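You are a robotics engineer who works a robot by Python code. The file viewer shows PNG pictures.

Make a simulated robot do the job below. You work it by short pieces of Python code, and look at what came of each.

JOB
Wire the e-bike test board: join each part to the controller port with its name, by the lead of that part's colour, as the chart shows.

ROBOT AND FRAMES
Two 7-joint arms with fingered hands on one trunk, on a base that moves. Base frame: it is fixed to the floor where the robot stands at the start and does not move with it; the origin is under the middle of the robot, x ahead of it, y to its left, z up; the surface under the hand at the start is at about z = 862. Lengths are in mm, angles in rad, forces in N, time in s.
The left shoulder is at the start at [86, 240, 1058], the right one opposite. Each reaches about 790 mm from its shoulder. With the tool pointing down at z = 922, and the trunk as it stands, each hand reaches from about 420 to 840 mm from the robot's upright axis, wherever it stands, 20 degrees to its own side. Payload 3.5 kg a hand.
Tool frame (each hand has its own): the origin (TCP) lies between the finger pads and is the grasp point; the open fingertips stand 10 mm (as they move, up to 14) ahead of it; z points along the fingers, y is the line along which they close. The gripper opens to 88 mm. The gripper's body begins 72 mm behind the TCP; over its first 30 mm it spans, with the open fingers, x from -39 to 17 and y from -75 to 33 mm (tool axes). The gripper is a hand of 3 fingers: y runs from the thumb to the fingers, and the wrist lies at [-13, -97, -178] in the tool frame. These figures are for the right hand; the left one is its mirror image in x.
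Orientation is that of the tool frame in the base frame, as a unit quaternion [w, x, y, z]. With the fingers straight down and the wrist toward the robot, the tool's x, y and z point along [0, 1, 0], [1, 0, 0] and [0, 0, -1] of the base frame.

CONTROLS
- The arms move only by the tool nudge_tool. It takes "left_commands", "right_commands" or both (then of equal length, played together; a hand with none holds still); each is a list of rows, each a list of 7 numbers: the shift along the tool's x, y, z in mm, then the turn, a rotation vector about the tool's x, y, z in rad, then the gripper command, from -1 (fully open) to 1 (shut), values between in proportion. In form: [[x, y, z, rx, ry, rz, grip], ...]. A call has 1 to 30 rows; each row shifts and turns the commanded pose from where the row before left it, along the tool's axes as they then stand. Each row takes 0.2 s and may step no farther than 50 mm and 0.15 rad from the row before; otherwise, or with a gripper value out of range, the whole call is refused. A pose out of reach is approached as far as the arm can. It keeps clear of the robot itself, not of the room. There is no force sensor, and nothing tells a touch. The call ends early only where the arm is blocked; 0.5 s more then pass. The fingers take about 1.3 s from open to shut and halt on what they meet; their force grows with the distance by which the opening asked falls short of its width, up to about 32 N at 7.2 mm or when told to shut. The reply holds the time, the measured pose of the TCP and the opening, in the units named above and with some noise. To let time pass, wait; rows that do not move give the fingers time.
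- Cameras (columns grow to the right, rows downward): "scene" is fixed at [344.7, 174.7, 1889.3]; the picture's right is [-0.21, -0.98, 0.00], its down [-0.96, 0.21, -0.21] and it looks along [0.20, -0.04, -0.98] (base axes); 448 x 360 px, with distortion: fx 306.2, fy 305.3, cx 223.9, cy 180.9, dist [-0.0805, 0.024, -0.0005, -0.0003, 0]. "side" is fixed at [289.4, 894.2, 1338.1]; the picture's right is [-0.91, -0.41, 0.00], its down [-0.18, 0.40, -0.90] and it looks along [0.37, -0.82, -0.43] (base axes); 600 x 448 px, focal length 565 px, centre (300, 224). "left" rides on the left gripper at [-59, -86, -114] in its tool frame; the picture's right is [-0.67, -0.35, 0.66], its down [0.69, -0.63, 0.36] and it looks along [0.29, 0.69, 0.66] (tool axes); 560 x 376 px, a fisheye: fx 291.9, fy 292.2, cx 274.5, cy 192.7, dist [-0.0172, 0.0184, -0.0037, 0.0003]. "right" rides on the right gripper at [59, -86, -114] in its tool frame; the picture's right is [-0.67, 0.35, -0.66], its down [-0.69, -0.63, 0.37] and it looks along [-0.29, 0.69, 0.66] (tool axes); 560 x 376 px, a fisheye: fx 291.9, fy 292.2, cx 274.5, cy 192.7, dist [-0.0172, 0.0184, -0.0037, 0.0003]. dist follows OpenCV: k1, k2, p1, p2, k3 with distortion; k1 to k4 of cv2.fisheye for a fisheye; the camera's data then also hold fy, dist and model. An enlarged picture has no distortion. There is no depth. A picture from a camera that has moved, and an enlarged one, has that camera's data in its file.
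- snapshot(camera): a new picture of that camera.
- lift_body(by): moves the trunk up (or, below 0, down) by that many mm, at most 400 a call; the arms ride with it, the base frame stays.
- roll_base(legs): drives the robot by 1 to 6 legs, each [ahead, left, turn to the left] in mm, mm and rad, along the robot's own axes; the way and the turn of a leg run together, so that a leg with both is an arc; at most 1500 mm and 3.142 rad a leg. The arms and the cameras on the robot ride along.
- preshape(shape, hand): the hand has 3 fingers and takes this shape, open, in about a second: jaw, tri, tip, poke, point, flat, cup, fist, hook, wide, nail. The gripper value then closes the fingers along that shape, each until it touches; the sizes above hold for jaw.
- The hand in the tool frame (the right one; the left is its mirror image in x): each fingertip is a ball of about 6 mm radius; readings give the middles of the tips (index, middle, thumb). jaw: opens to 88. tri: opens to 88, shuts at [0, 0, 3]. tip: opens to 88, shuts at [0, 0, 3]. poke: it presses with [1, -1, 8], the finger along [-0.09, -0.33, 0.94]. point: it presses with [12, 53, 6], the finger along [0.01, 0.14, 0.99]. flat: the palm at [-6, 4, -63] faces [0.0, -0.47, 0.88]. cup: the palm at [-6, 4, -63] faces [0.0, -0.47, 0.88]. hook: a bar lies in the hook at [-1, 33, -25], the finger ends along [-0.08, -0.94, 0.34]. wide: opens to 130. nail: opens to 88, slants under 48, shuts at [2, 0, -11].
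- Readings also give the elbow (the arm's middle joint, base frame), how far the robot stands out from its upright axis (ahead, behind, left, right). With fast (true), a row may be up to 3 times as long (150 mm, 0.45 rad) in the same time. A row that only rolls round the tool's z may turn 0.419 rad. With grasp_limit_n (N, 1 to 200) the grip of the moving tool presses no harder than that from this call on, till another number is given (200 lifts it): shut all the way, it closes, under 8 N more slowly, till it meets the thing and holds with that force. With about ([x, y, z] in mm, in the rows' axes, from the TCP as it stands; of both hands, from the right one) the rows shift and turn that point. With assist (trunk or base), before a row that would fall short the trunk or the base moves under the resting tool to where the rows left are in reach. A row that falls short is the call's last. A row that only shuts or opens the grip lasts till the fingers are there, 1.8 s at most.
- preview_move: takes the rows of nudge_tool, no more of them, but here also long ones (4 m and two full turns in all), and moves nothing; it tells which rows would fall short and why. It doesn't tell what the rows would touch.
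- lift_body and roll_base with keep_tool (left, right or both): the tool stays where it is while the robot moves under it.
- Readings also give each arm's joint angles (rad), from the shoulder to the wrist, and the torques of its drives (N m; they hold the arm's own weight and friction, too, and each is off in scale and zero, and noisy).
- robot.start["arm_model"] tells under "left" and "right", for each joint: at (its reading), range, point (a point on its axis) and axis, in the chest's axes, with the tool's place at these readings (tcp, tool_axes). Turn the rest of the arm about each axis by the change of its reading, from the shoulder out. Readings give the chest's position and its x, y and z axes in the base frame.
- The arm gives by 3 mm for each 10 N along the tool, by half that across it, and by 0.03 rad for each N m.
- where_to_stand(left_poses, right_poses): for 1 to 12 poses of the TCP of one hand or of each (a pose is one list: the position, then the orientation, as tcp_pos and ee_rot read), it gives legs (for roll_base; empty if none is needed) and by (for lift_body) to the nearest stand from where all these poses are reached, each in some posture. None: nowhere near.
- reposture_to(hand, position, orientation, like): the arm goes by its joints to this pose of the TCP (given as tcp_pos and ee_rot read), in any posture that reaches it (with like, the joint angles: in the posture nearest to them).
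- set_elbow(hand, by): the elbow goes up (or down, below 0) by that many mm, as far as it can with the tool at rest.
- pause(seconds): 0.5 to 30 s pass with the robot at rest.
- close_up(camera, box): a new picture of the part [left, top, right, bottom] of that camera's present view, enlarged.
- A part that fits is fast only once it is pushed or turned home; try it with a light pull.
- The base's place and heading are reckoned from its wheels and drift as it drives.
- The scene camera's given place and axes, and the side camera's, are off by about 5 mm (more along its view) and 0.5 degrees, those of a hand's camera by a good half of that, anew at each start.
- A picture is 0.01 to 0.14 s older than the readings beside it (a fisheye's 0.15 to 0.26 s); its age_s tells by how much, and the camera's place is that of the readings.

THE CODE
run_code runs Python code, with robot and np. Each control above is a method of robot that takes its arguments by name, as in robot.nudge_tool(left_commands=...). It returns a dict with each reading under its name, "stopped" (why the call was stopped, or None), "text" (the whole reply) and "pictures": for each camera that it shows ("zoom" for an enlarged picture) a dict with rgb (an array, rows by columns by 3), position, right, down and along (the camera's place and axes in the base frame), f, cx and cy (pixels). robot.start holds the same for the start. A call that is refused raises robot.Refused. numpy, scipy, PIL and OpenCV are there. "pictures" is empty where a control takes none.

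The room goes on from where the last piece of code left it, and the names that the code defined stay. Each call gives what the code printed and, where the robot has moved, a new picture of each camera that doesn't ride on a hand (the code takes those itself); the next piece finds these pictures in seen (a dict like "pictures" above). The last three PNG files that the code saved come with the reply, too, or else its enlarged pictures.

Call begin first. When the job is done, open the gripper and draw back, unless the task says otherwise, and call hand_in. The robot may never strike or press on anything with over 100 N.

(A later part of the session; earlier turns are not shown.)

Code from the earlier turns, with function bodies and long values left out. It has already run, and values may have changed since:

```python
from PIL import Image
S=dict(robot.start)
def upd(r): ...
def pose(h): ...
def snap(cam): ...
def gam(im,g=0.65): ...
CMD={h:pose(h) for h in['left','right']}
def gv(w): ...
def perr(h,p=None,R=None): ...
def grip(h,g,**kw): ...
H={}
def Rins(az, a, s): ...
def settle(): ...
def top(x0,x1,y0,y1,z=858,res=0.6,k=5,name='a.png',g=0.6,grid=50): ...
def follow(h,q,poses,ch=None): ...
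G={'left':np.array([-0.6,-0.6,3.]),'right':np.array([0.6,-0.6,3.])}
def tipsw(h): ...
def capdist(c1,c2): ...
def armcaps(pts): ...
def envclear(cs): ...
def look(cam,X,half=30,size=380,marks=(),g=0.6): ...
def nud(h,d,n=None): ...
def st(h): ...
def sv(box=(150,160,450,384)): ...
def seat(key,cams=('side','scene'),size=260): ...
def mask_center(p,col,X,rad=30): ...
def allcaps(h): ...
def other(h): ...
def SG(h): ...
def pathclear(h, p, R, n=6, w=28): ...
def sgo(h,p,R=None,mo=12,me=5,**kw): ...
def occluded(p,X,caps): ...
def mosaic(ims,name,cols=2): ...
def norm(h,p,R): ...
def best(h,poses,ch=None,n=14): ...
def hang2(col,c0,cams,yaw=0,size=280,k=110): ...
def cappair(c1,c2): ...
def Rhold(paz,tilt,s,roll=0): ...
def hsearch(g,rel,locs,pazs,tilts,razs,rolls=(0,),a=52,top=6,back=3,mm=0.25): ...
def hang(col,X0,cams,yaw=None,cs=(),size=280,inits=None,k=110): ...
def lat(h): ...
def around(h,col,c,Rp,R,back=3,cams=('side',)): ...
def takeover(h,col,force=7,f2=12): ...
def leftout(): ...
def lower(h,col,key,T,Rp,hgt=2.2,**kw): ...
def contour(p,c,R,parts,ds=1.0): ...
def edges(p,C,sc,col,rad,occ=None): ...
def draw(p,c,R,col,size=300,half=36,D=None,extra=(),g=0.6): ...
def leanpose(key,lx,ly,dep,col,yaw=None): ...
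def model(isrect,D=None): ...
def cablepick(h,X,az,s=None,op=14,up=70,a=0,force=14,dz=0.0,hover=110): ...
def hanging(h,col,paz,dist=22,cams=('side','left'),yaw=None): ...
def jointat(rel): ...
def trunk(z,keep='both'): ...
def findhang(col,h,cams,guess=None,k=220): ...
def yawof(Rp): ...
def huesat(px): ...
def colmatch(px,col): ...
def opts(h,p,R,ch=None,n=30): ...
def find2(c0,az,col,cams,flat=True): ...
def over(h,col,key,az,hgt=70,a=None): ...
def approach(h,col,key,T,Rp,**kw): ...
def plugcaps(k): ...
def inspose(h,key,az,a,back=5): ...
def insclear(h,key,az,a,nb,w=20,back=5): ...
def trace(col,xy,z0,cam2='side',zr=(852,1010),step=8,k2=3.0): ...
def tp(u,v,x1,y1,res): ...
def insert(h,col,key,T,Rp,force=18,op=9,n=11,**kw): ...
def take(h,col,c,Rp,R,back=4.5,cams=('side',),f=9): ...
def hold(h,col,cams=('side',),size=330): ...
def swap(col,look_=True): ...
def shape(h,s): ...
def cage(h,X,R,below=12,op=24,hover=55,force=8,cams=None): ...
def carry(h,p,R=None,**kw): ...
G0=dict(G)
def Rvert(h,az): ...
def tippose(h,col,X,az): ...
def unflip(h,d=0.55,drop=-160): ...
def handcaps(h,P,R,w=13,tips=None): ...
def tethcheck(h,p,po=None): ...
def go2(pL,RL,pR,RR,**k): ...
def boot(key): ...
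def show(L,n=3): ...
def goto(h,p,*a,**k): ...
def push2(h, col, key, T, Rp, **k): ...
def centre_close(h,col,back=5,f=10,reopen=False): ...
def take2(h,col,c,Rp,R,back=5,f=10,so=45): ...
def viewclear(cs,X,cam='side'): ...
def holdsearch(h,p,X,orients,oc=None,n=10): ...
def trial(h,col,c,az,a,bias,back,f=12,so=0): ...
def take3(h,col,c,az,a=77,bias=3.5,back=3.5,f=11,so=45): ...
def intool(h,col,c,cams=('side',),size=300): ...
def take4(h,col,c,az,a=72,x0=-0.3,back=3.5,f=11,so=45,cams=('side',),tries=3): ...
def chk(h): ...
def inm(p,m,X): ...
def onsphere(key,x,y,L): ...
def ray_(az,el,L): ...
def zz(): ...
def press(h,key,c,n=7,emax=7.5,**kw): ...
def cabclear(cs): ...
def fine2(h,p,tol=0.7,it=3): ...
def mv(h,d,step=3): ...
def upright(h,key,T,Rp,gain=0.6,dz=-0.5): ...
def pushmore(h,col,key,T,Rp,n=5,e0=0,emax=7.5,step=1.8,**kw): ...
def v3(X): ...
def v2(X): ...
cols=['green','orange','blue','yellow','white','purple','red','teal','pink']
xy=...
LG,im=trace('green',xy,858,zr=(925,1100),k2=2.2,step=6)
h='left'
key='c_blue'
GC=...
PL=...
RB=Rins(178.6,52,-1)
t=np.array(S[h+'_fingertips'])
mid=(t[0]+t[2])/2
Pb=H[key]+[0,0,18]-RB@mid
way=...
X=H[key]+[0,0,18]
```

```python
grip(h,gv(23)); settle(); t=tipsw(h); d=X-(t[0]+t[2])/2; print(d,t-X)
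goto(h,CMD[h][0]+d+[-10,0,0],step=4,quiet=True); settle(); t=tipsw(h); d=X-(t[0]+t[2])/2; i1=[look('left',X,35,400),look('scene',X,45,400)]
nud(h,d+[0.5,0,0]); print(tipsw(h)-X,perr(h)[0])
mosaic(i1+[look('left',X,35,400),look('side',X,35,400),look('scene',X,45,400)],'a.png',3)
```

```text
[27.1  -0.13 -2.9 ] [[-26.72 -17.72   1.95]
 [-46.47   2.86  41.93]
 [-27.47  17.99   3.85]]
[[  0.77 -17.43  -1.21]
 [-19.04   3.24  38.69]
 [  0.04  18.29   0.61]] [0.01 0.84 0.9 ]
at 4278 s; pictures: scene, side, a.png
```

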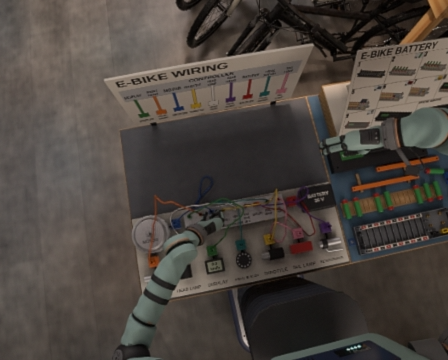

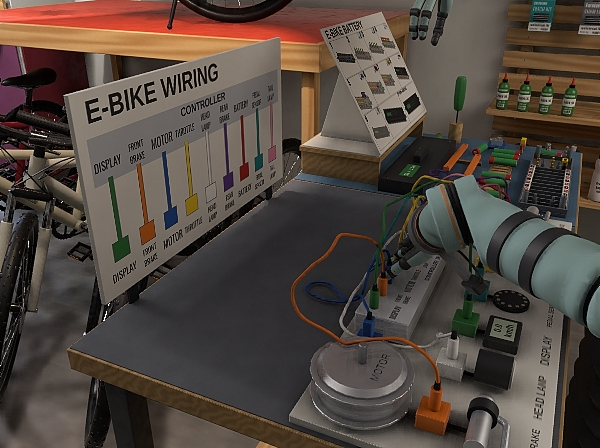

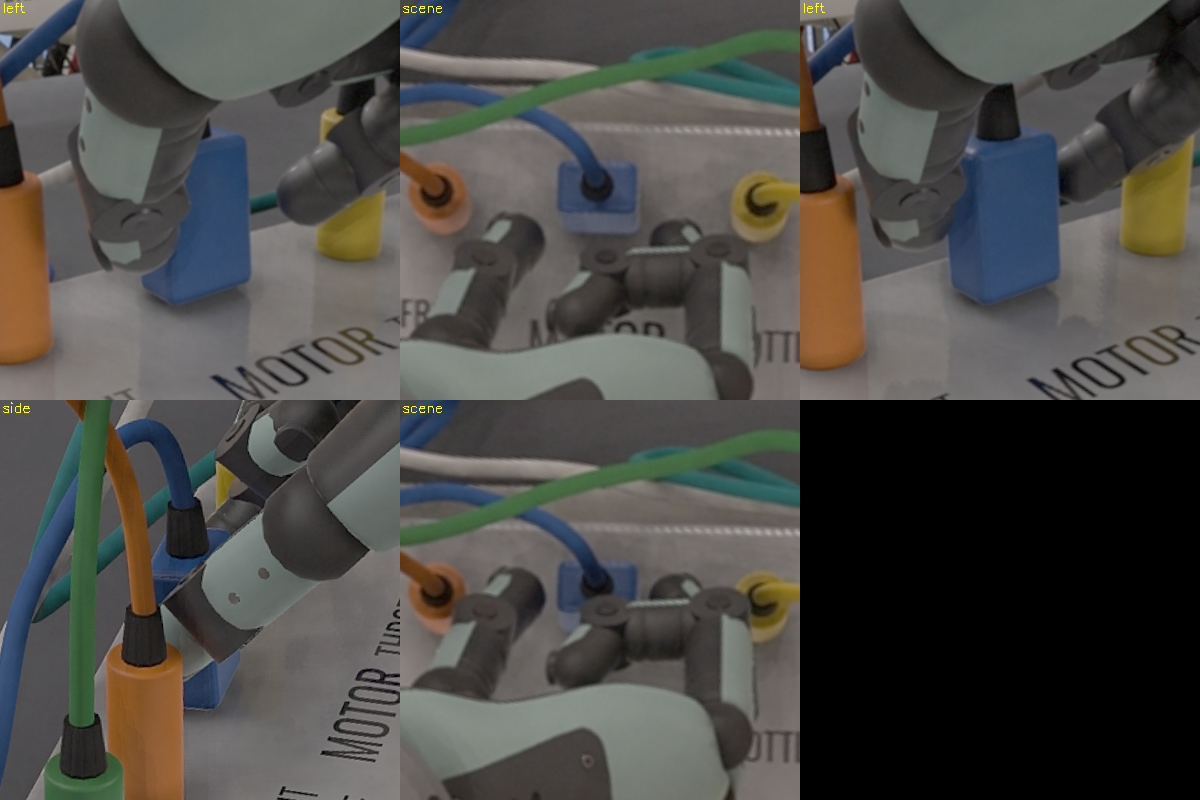

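```python
Xl=H[key]+[0,0,3]
def v2(X): return [look('left',X,16,300,g=0.5),look('side',X,16,300,g=0.5)]
ims=v2(Xl); grip(h,1,grasp_limit_n=5); upd(robot.pause(seconds=1)); grip(h,1,grasp_limit_n=14); settle(); print(S[h+'_grip_width'],tipsw(h)[[0,2]]-X); e0=perr(h)[0].copy(); print(e0); ims+=v2(Xl)
for i in range(5):
    nud(h,[-0.4 if i<2 else 0,0,-1.4]); print((perr(h)[0]-e0).round(1),S[h+'_grip_width'],(tipsw(h)[[0,2]]-X).round(1).tolist()); ims+=v2(Xl)
    if perr(h)[0][2]-e0[2]>4 or S[h+'_grip_width']<10: break
mosaic(ims,'a.png',6)
```

```text
12.0 [[  0.07 -13.62   0.86]
 [  0.36  12.28   0.96]]
[ 0.01 -0.16  0.8 ]
[ 0.1 -0.2  1.1] 12.0 [[-0.3, -13.4, -0.4], [0.0, 12.1, 0.6]]
[ 1.7 -1.1  3.2] 11.9 [[-4.8, -14.3, -5.4], [0.9, 9.7, 1.0]]
[-0.8  0.6  2.3] 12.4 [[-1.2, -11.8, -1.0], [-2.4, 12.4, -0.2]]
[-0.7  0.3  3.2] 11.7 [[-1.3, -11.7, -2.3], [-2.8, 12.9, -1.6]]
[-0.1  0.4  4.8] 11.5 [[-0.7, -11.6, -2.0], [-2.5, 12.8, -1.7]]
at 4286 s; pictures: scene, side, a.png
```

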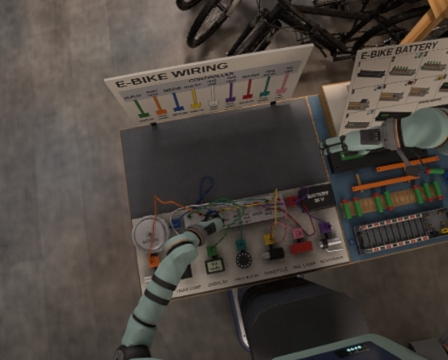

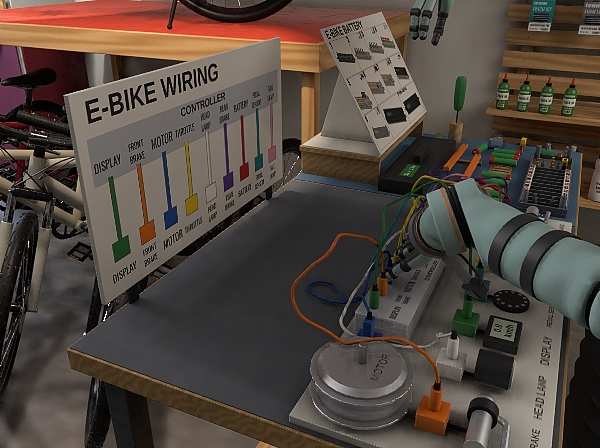

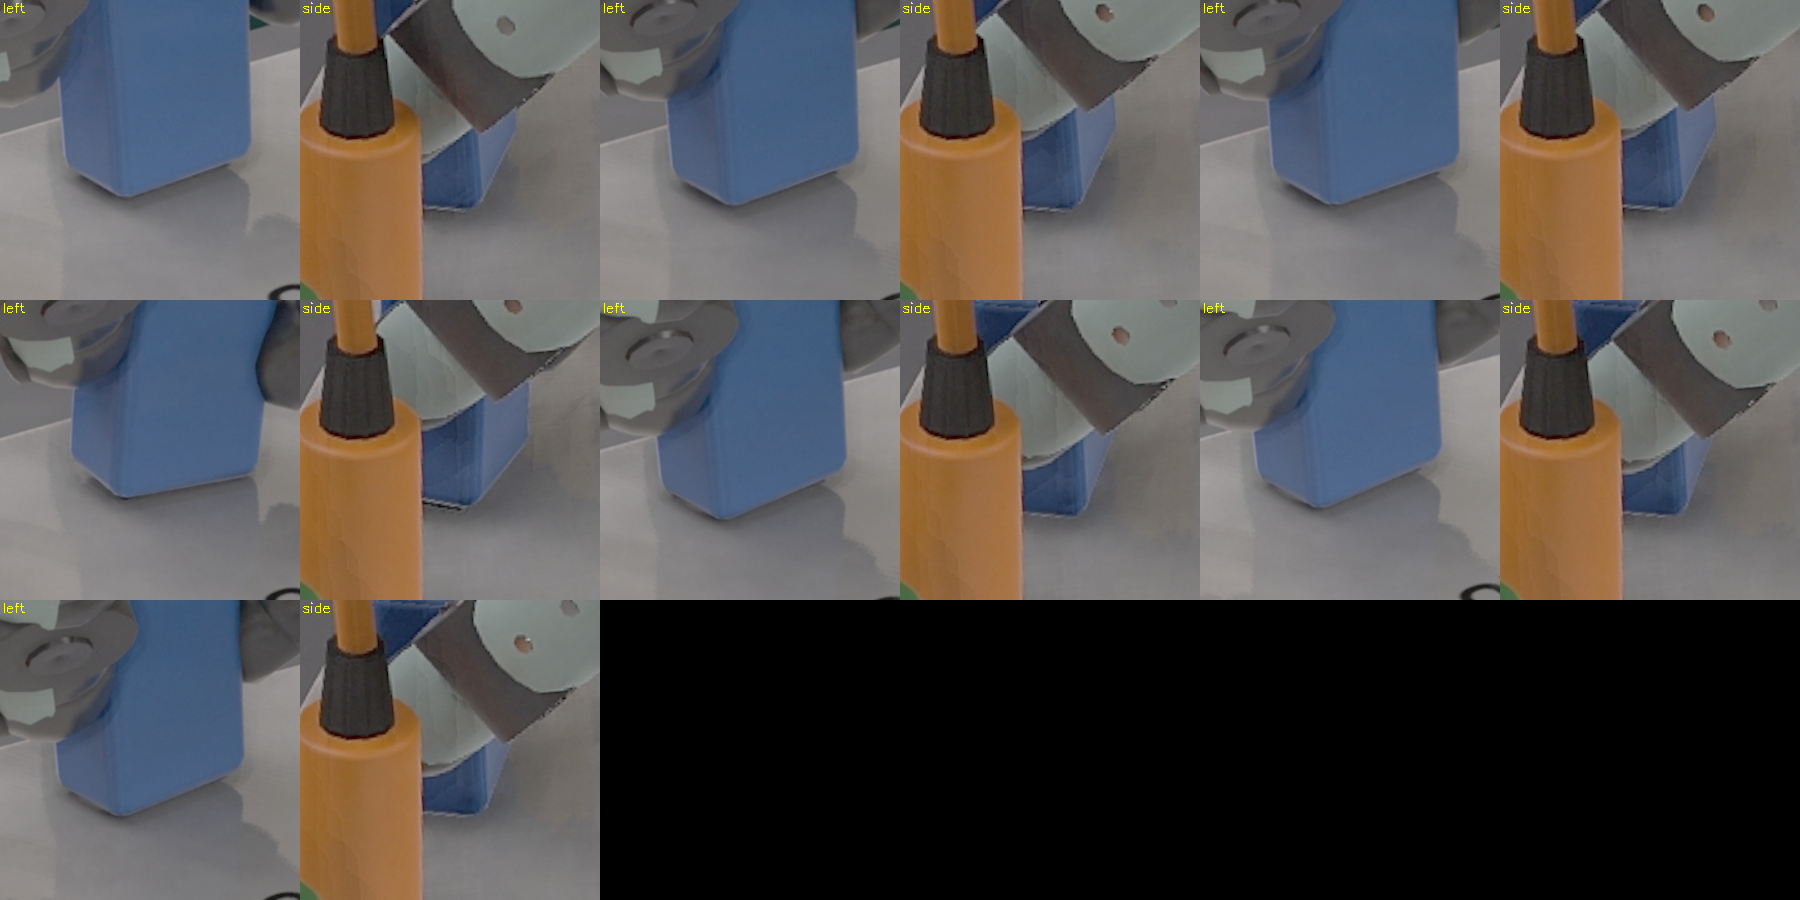

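```python
nud(h,[0,0,3.5]); grip(h,gv(23)); settle(); goto(h,CMD[h][0]+[-29,0,3],step=4,quiet=True,contact=True); settle()
mosaic(seat('c_blue',size=400)+[look('side',H[key]+[0,0,10],24,400,g=0.5),look('left',H[key]+[0,0,10],24,400,g=0.5)],'a.png',4)
for k in ('c_yellow','c_orange','c_green','p_green'): seat(k)
```

```text
c_blue shoulder-hole [-0.09  0.19  1.  ] lean [-2.  -3.5] ['84/143', '38/106']
c_yellow shoulder-hole [0.11 0.02 0.05] lean [0.4 0.4] ['82/140', '24/89']
c_orange shoulder-hole [ 0.02  0.04 -0.13] lean [-0.3  0.2] ['91/137', '15/91']
c_green shoulder-hole [ 0.01 -0.01 -0.08] lean [-0.7 -0.4] ['91/137', '25/93']
p_green shoulder-hole [0.02 0.03 0.19] lean [ 0.1 -0.5] ['84/143', '25/88']
at 4292 s; pictures: scene, side, a.png
```

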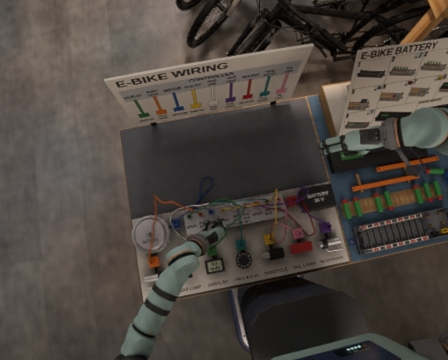

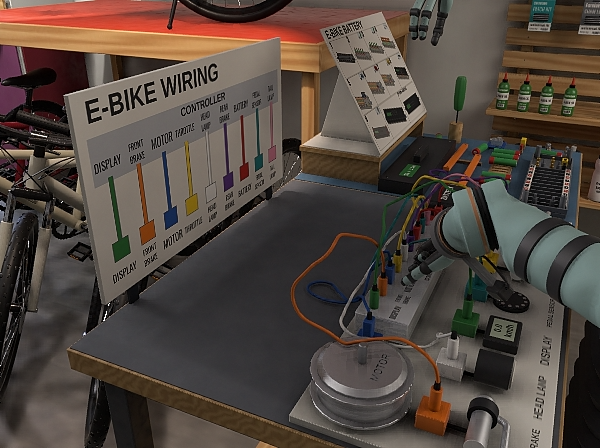

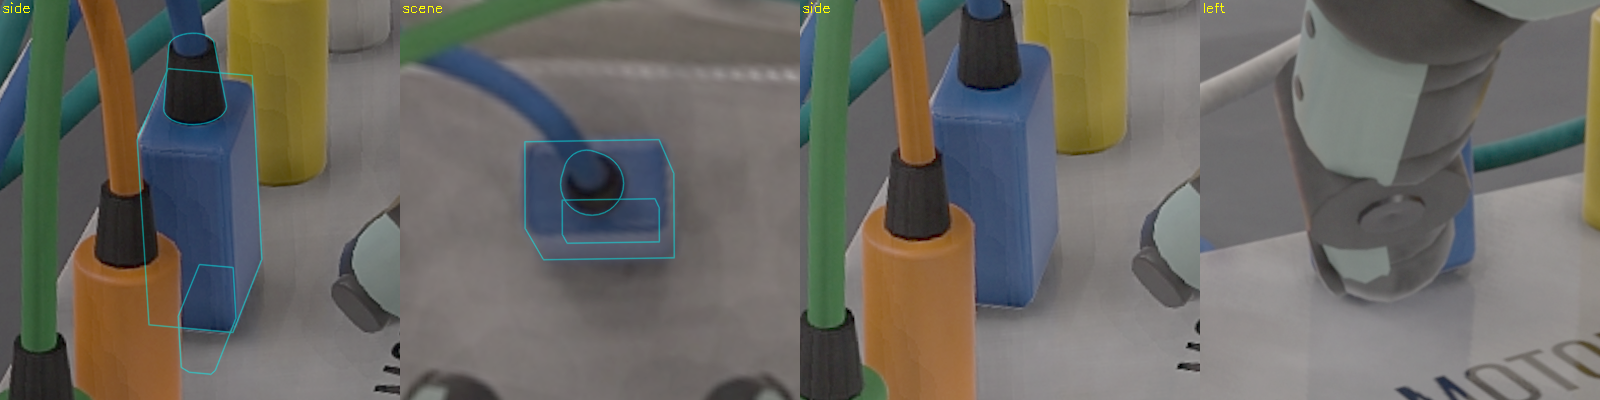

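```python
goto(h,CMD[h][0]+[4,20,0],step=4,quiet=True); settle()
ims=seat('c_blue',cams=('side','scene','left'),size=400); mosaic(ims+[look('left',H[key]+[0,0,12],24,600,g=0.5)],'a.png',2)
```

```text
c_blue shoulder-hole [0.03 0.25 0.96] lean [-1.8 -3.3] ['66/147', '41/106', '41/163']
at 4294 s; pictures: scene, side, a.png
```

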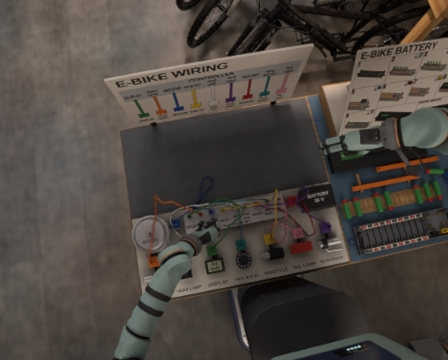

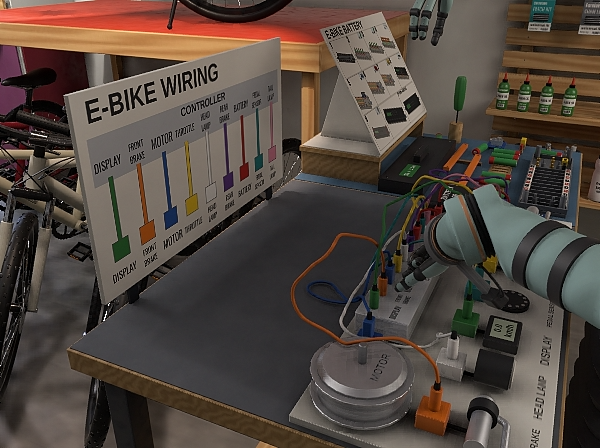

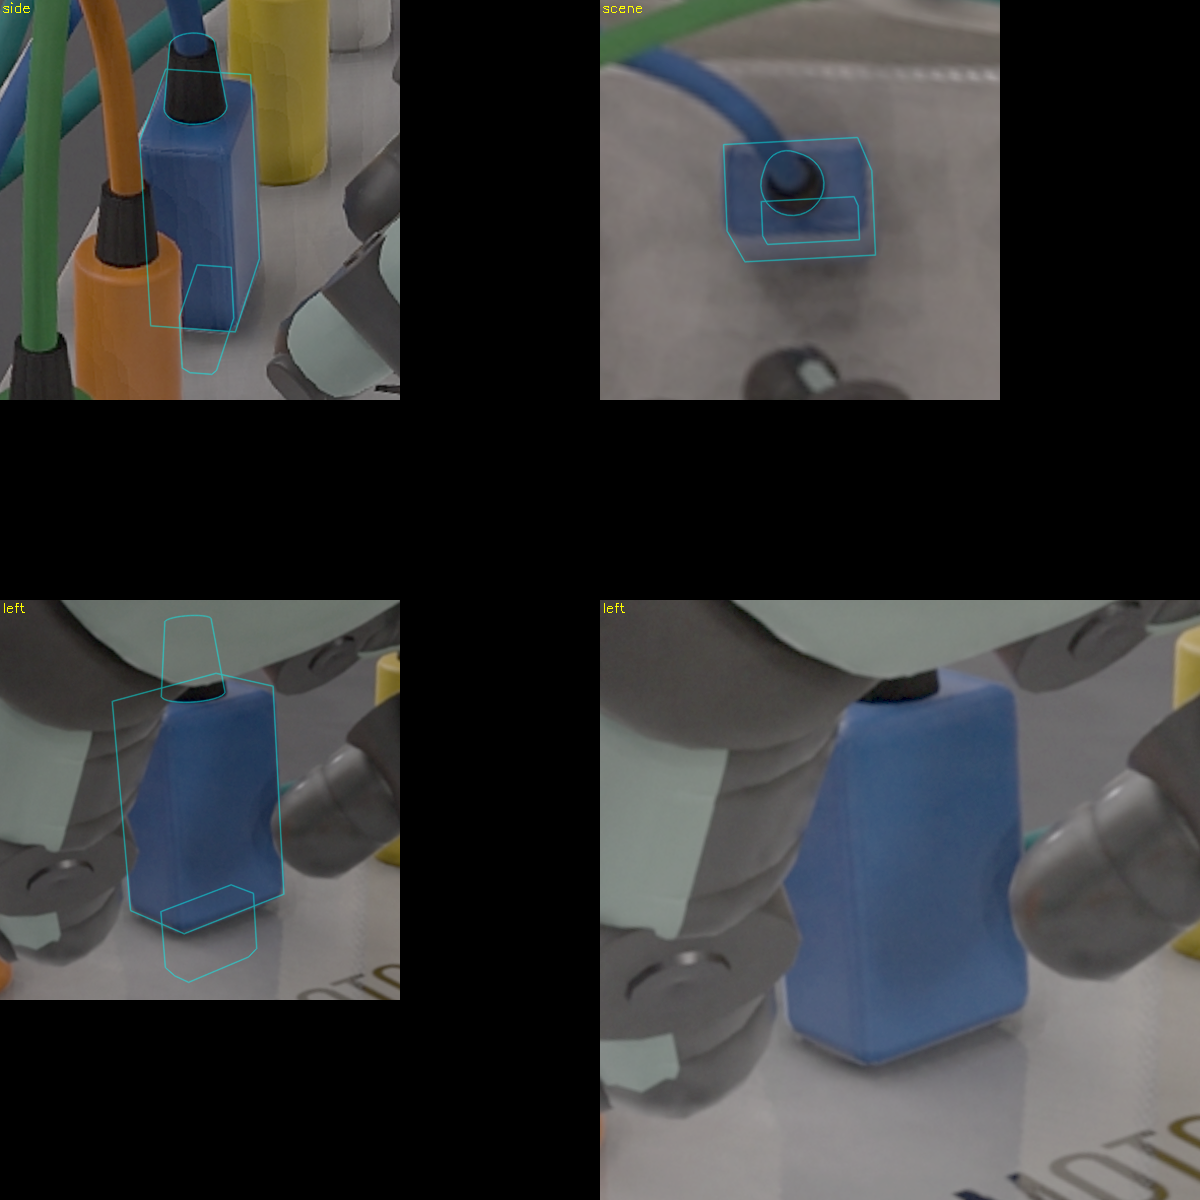

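```python
goto(h,CMD[h][0]+[-4,-19,17],step=4,quiet=True); grip(h,gv(11)); settle()
Xt=H[key]+[0.8,1.0,38]; t=tipsw(h); d=Xt-(t[0]+t[2])/2; print(d,t-Xt)
goto(h,CMD[h][0]+d+[-10,0,0],step=4,quiet=True); settle(); t=tipsw(h); d=Xt-(t[0]+t[2])/2; nud(h,d); print(tipsw(h)-Xt,perr(h)[0])
mosaic([look('left',Xt-[0,0,12],30,400),look('side',Xt-[0,0,12],35,400),look('scene',Xt,35,400)],'a.png',3)
```

```text
[28.75  0.83  3.38] [[-28.62 -12.33  -3.66]
 [-48.36   2.33  34.81]
 [-28.87  10.68  -3.11]]
[[ -0.02 -12.73  -0.46]
 [-19.76   1.93  38.01]
 [ -0.27  10.28   0.09]] [ 1.32 -0.32  0.64]
at 4301 s; pictures: scene, side, a.png
```

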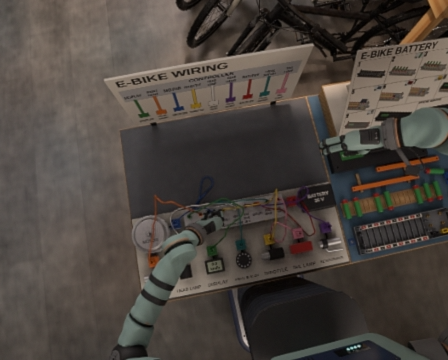

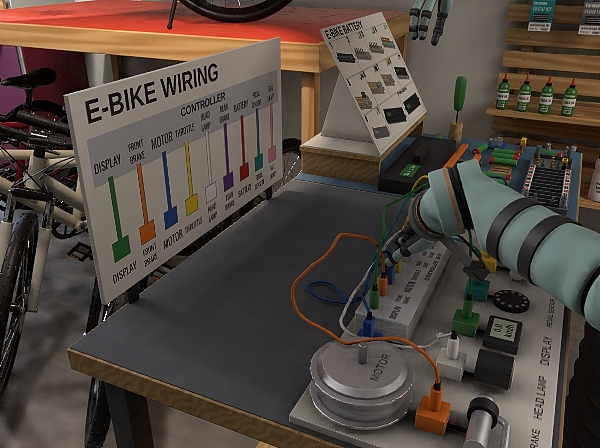

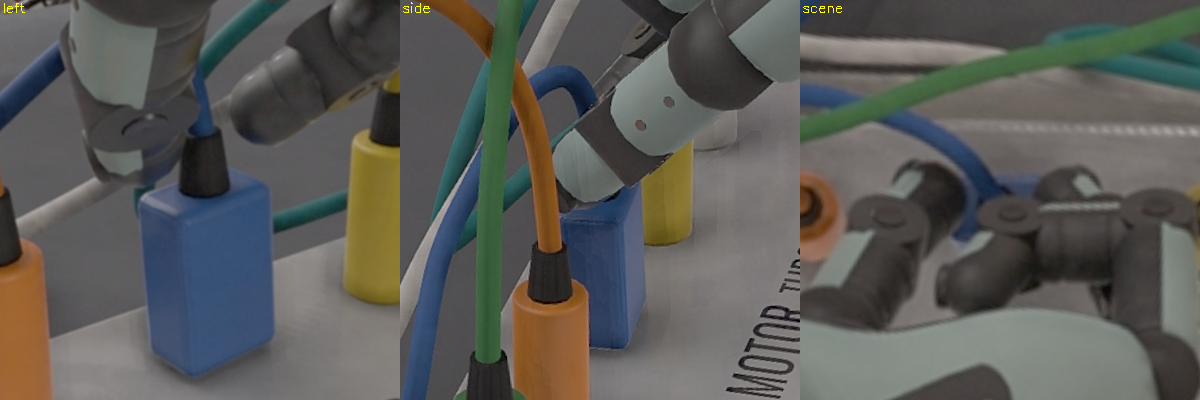

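```python
grip(h,gv(7.5),grasp_limit_n=8); settle(); print(S[h+'_grip_width'],tipsw(h)[[0,2]]-H[key]); e0=perr(h)[0].copy()
def v2(X): return [look('left',X+[0,0,14],24,300,g=0.5),look('side',X+[0,0,6],20,300,g=0.5)]
nud(h,[0,0,-3.0]); ims=v2(Xl)
for i in range(7):
    nud(h,[0,0,-1.3]); print((perr(h)[0]-e0).round(1),S[h+'_grip_width'],(tipsw(h)[[0,2]]-H[key]).round(1).tolist()); ims+=v2(Xl)
    if perr(h)[0][2]-e0[2]>3.5 or S[h+'_grip_width']>12: break
mosaic(ims,'a.png',6)
```

```text
10.6 [[-0.95 -7.6  38.01]
 [-0.35  7.7  39.73]]
[0.2 1.4 0.2] 8.8 [[0.1, -7.6, 32.4], [0.5, 10.0, 34.3]]
[0.  0.4 1.5] 6.6 [[-0.1, -8.6, 32.5], [0.1, 8.0, 34.5]]
[-0.2 -1.2  2.2] 4.2 [[-0.3, -9.9, 31.9], [0.3, 8.1, 33.9]]
[ 0.1 -1.2  3.2] 4.1 [[-1.0, -9.6, 32.3], [1.0, 7.5, 33.9]]
[-0.3 -0.1  4. ] 4.1 [[-1.4, -8.5, 31.8], [0.6, 8.6, 33.4]]
at 4309 s; pictures: scene, side, a.png
```

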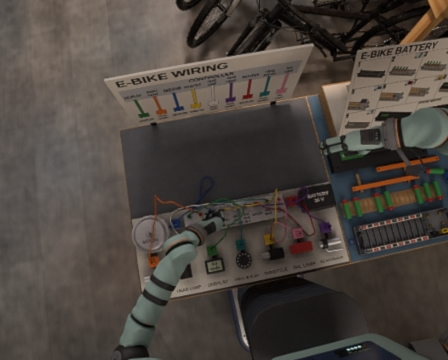

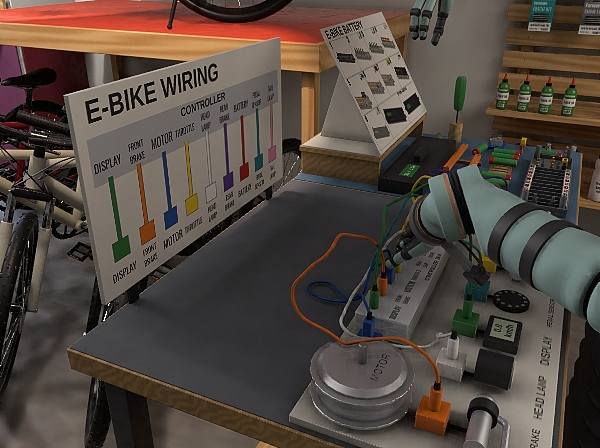

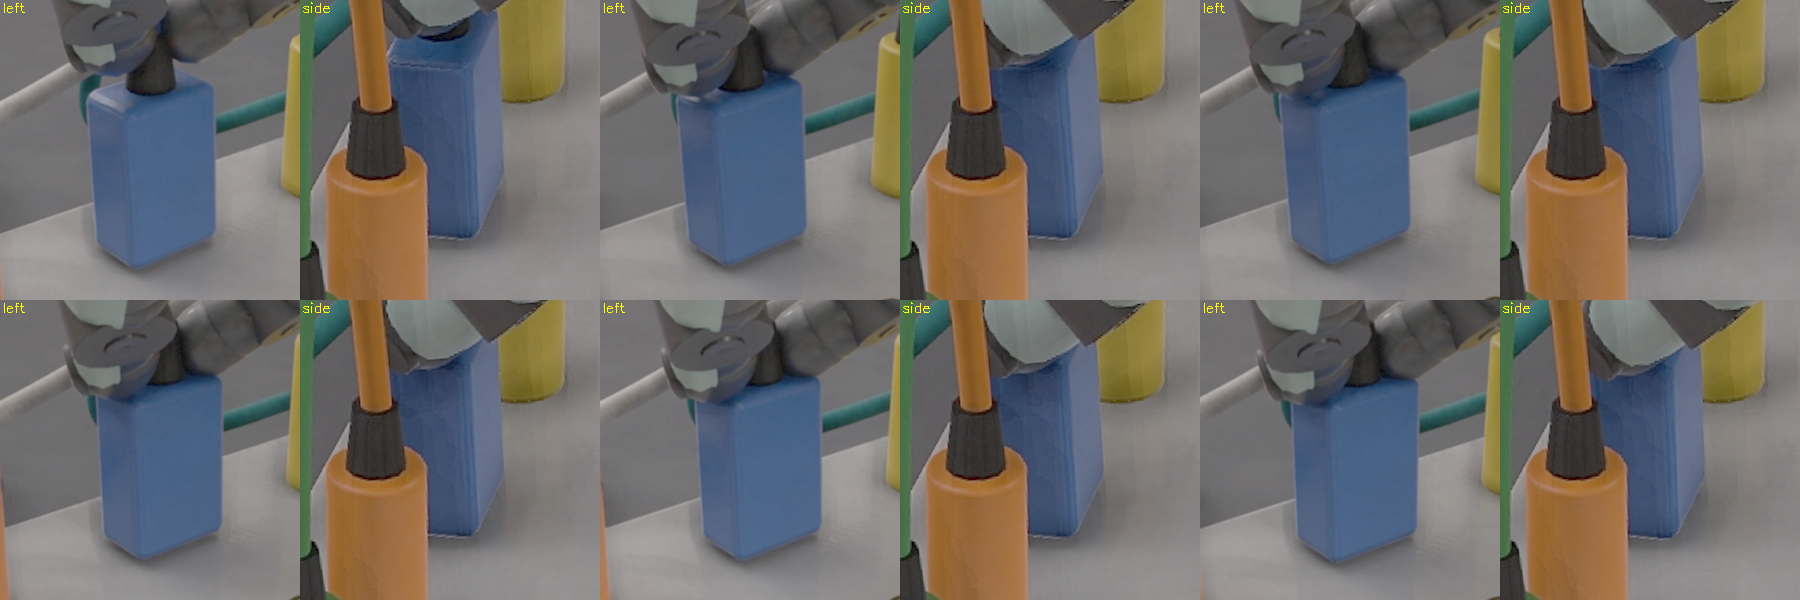

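```python
nud(h,[0,0,3.5]); grip(h,gv(15)); nud(h,[0,0,3.5]); goto(h,CMD[h][0]+[-29,0,0],step=4,quiet=True,contact=True); goto(h,CMD[h][0]+[2,20,-8],step=5,quiet=True); upd(robot.pause(seconds=1.5))
ims=seat('c_blue',size=400); mosaic(ims+[look('left',H[key]+[0,0,12],24,400,g=0.5)],'a.png',3)
```

```text
c_blue shoulder-hole [-0.04  0.01  0.59] lean [-1.9 -0.2] ['78/144', '36/106']
at 4318 s; pictures: scene, side, a.png
```

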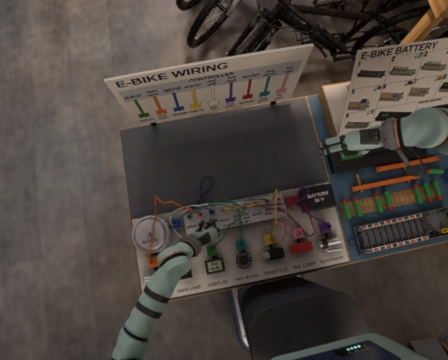

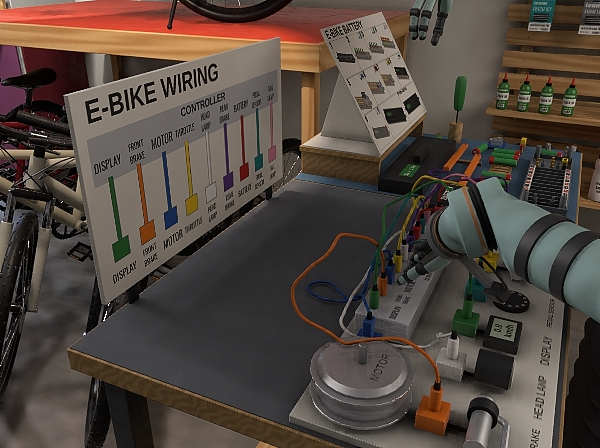

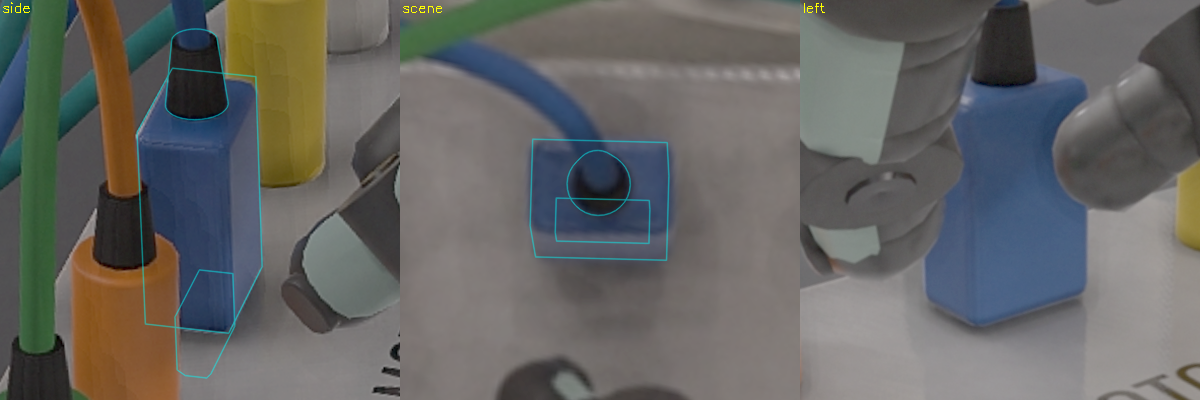

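```python
goto(h,(424,235,932),RB,step=6,quiet=True); goto(h,(415,275,965),RB,step=6,quiet=True); settle()
ks=('c_green','c_orange','c_blue','c_yellow','c_white','c_purple','c_red','c_teal','c_pink','p_red')
mosaic([look('left',H[k]+[0,0,12],24,360,g=0.5) for k in ks],'a.png',5)
Image.fromarray(gam(snap('left'),0.6)).save('b.png')
```

```text
at 4322 s; pictures: scene, side, a.png, b.png
```

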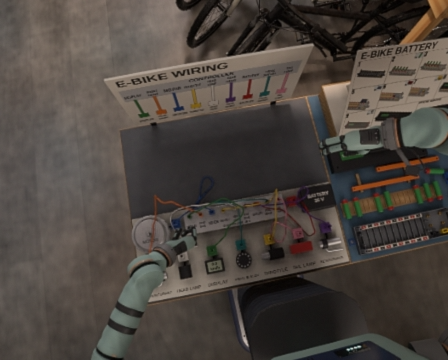

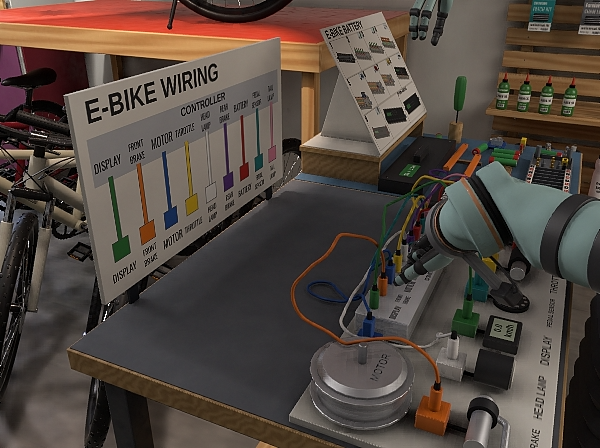

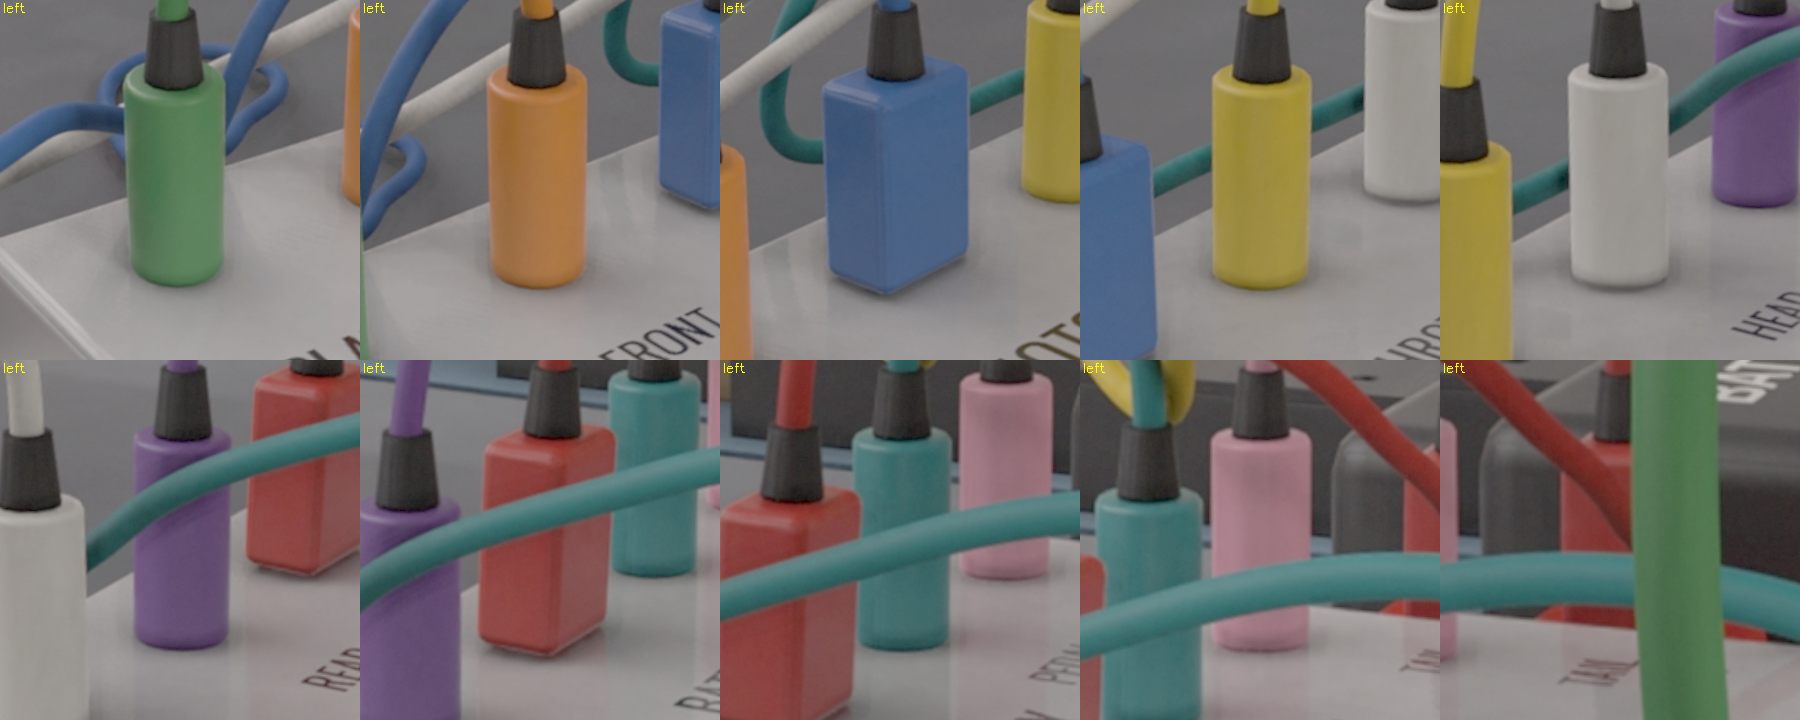

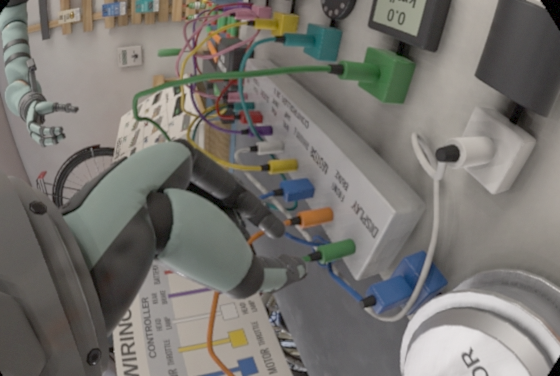

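```python
goto(h,(410,300,1090),RB,step=10,quiet=True); print(sgo(h,(420,400,1200),Rins(205,70,-1)),S[h+'_joint angles'])
shape('left','jaw'); grip('left',-1); shape('right','jaw'); grip('right',-1)
print(sgo('right',(440,-200,1230),Rhold(160,0,1,-15)),S['right_joint angles'])
upd(robot.pause(seconds=8)); print(S['left_grip_width'],S['right_grip_width'],pose('left')[0],pose('right')[0])
for pre,nm in (('c_','b.png'),('p_','c.png')):
    A=[seat(pre+k,size=200) for k in cols]
mosaic([look('right',H[k]+[0,0,12],26,330,g=0.5) for k in ('p_red','c_pink','p_purple','p_pink','p_yellow')],'b.png',5)
top(200,760,-330,480,res=0.7,k=3.5,name='a.png')
Image.fromarray(sv((20,20,300,300))).save('c.png')
```

```text
(363.9, 184.6) [0.222, 1.826, -0.094, 1.864, 2.449, -1.089, -0.733]
(363.3, 163.7) [2.012, 1.531, -1.953, 1.92, -0.642, 0.791, 1.904]
82.7 87.0 [ 422.3  399.5 1200.8] [ 439.9 -199.1 1231.3]
c_green shoulder-hole [-0.   -0.   -0.08] lean [-0.7 -0.4] ['91/137', '24/93']
c_orange shoulder-hole [ 0.    0.03 -0.11] lean [-0.2  0.1] ['91/138', '15/91']
c_blue shoulder-hole [-0.02 -0.05  0.6 ] lean [-1.8 -0.2] ['88/144', '36/105']
c_yellow shoulder-hole [0.09 0.03 0.13] lean [0.4 0.2] ['81/139', '18/89']
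c_white shoulder-hole [-0.02 -0.03 -0.2 ] lean [-1.9  2.6] ['76/141', '0/94']
c_purple shoulder-hole [ 0.05  0.03 -0.46] lean [0.1 1.8] ['81/142', '6/92']
c_red shoulder-hole [-0.32 -0.    0.76] lean [2.4 0.5] ['77/149', '20/106']
c_teal shoulder-hole [ 0.18  0.04 -0.35] lean [-0.   1.5] ['57/144', '10/98']
c_pink shoulder-hole [-0.03  0.05 -2.29] lean [-0.4  2.4] ['33/143', '28/101']
p_green shoulder-hole [0.02 0.03 0.18] lean [ 0.1 -0.5] ['84/143', '26/88']
p_orange shoulder-hole [-0.04  0.04  0.54] lean [ 1.  -0.9] ['73/140', '17/107']
p_blue shoulder-hole [-0.09 -0.04  0.31] lean [-0.3  2.7] ['89/145', '33/108']
p_yellow shoulder-hole [0.02 0.03 0.01] lean [ 0.3 -0.3] ['84/147', '18/94']
p_white shoulder-hole [ 0.17 -0.04  0.66] lean [-2.1  0.8] ['106/142', '21/95']
p_purple shoulder-hole [-0.24 -0.01 -0.19] lean [-0.5  0.9] ['53/152', '26/111']
p_red shoulder-hole [ 0.01  0.01 -0.03] lean [-0.2  0.9] ['77/152', '16/113']
p_teal shoulder-hole [0.11 0.03 0.35] lean [-1.8 -0.2] ['86/144', '30/89']
p_pink shoulder-hole [ 0.07  0.01 -0.08] lean [0.1 0.8] ['58/150', '13/105']
at 4339 s; pictures: scene, side, b.png, a.png, c.png
```

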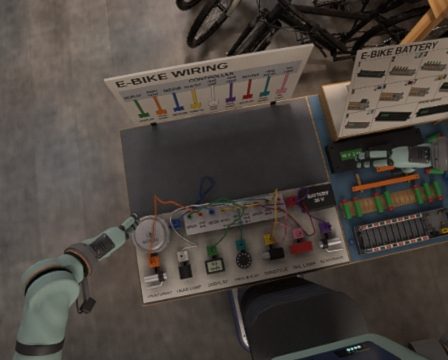

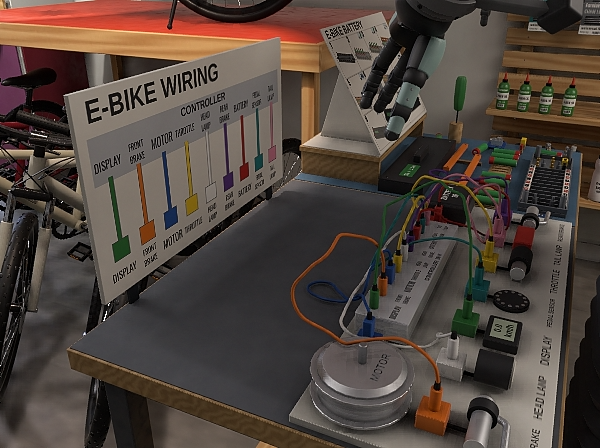

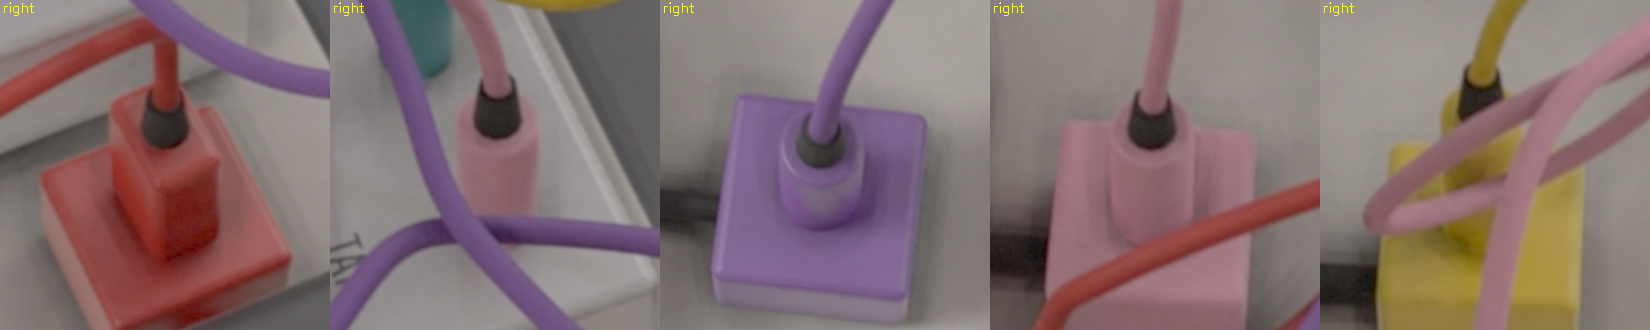

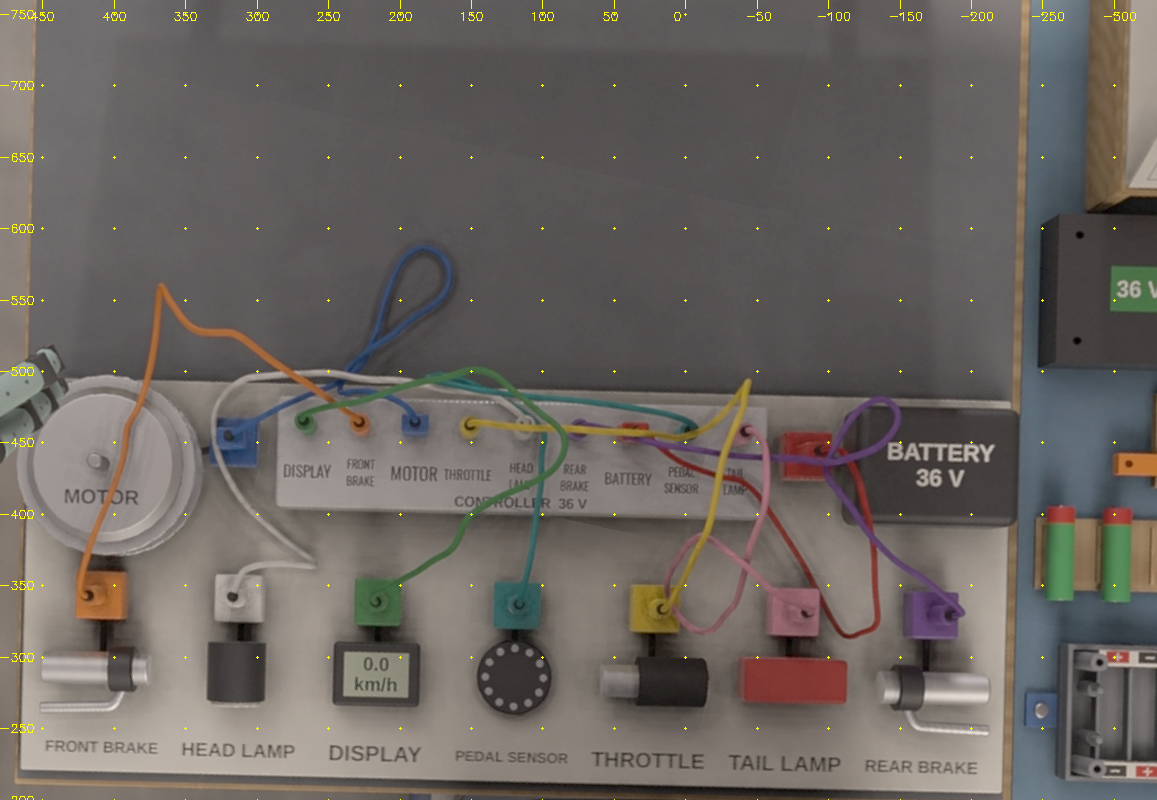

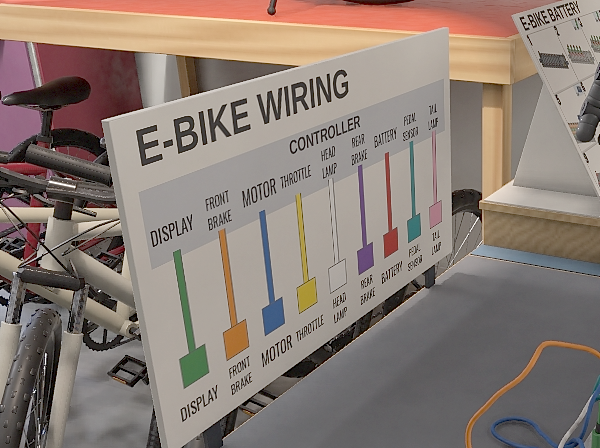

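Request:
hand_in()

```text
Handed in.
```

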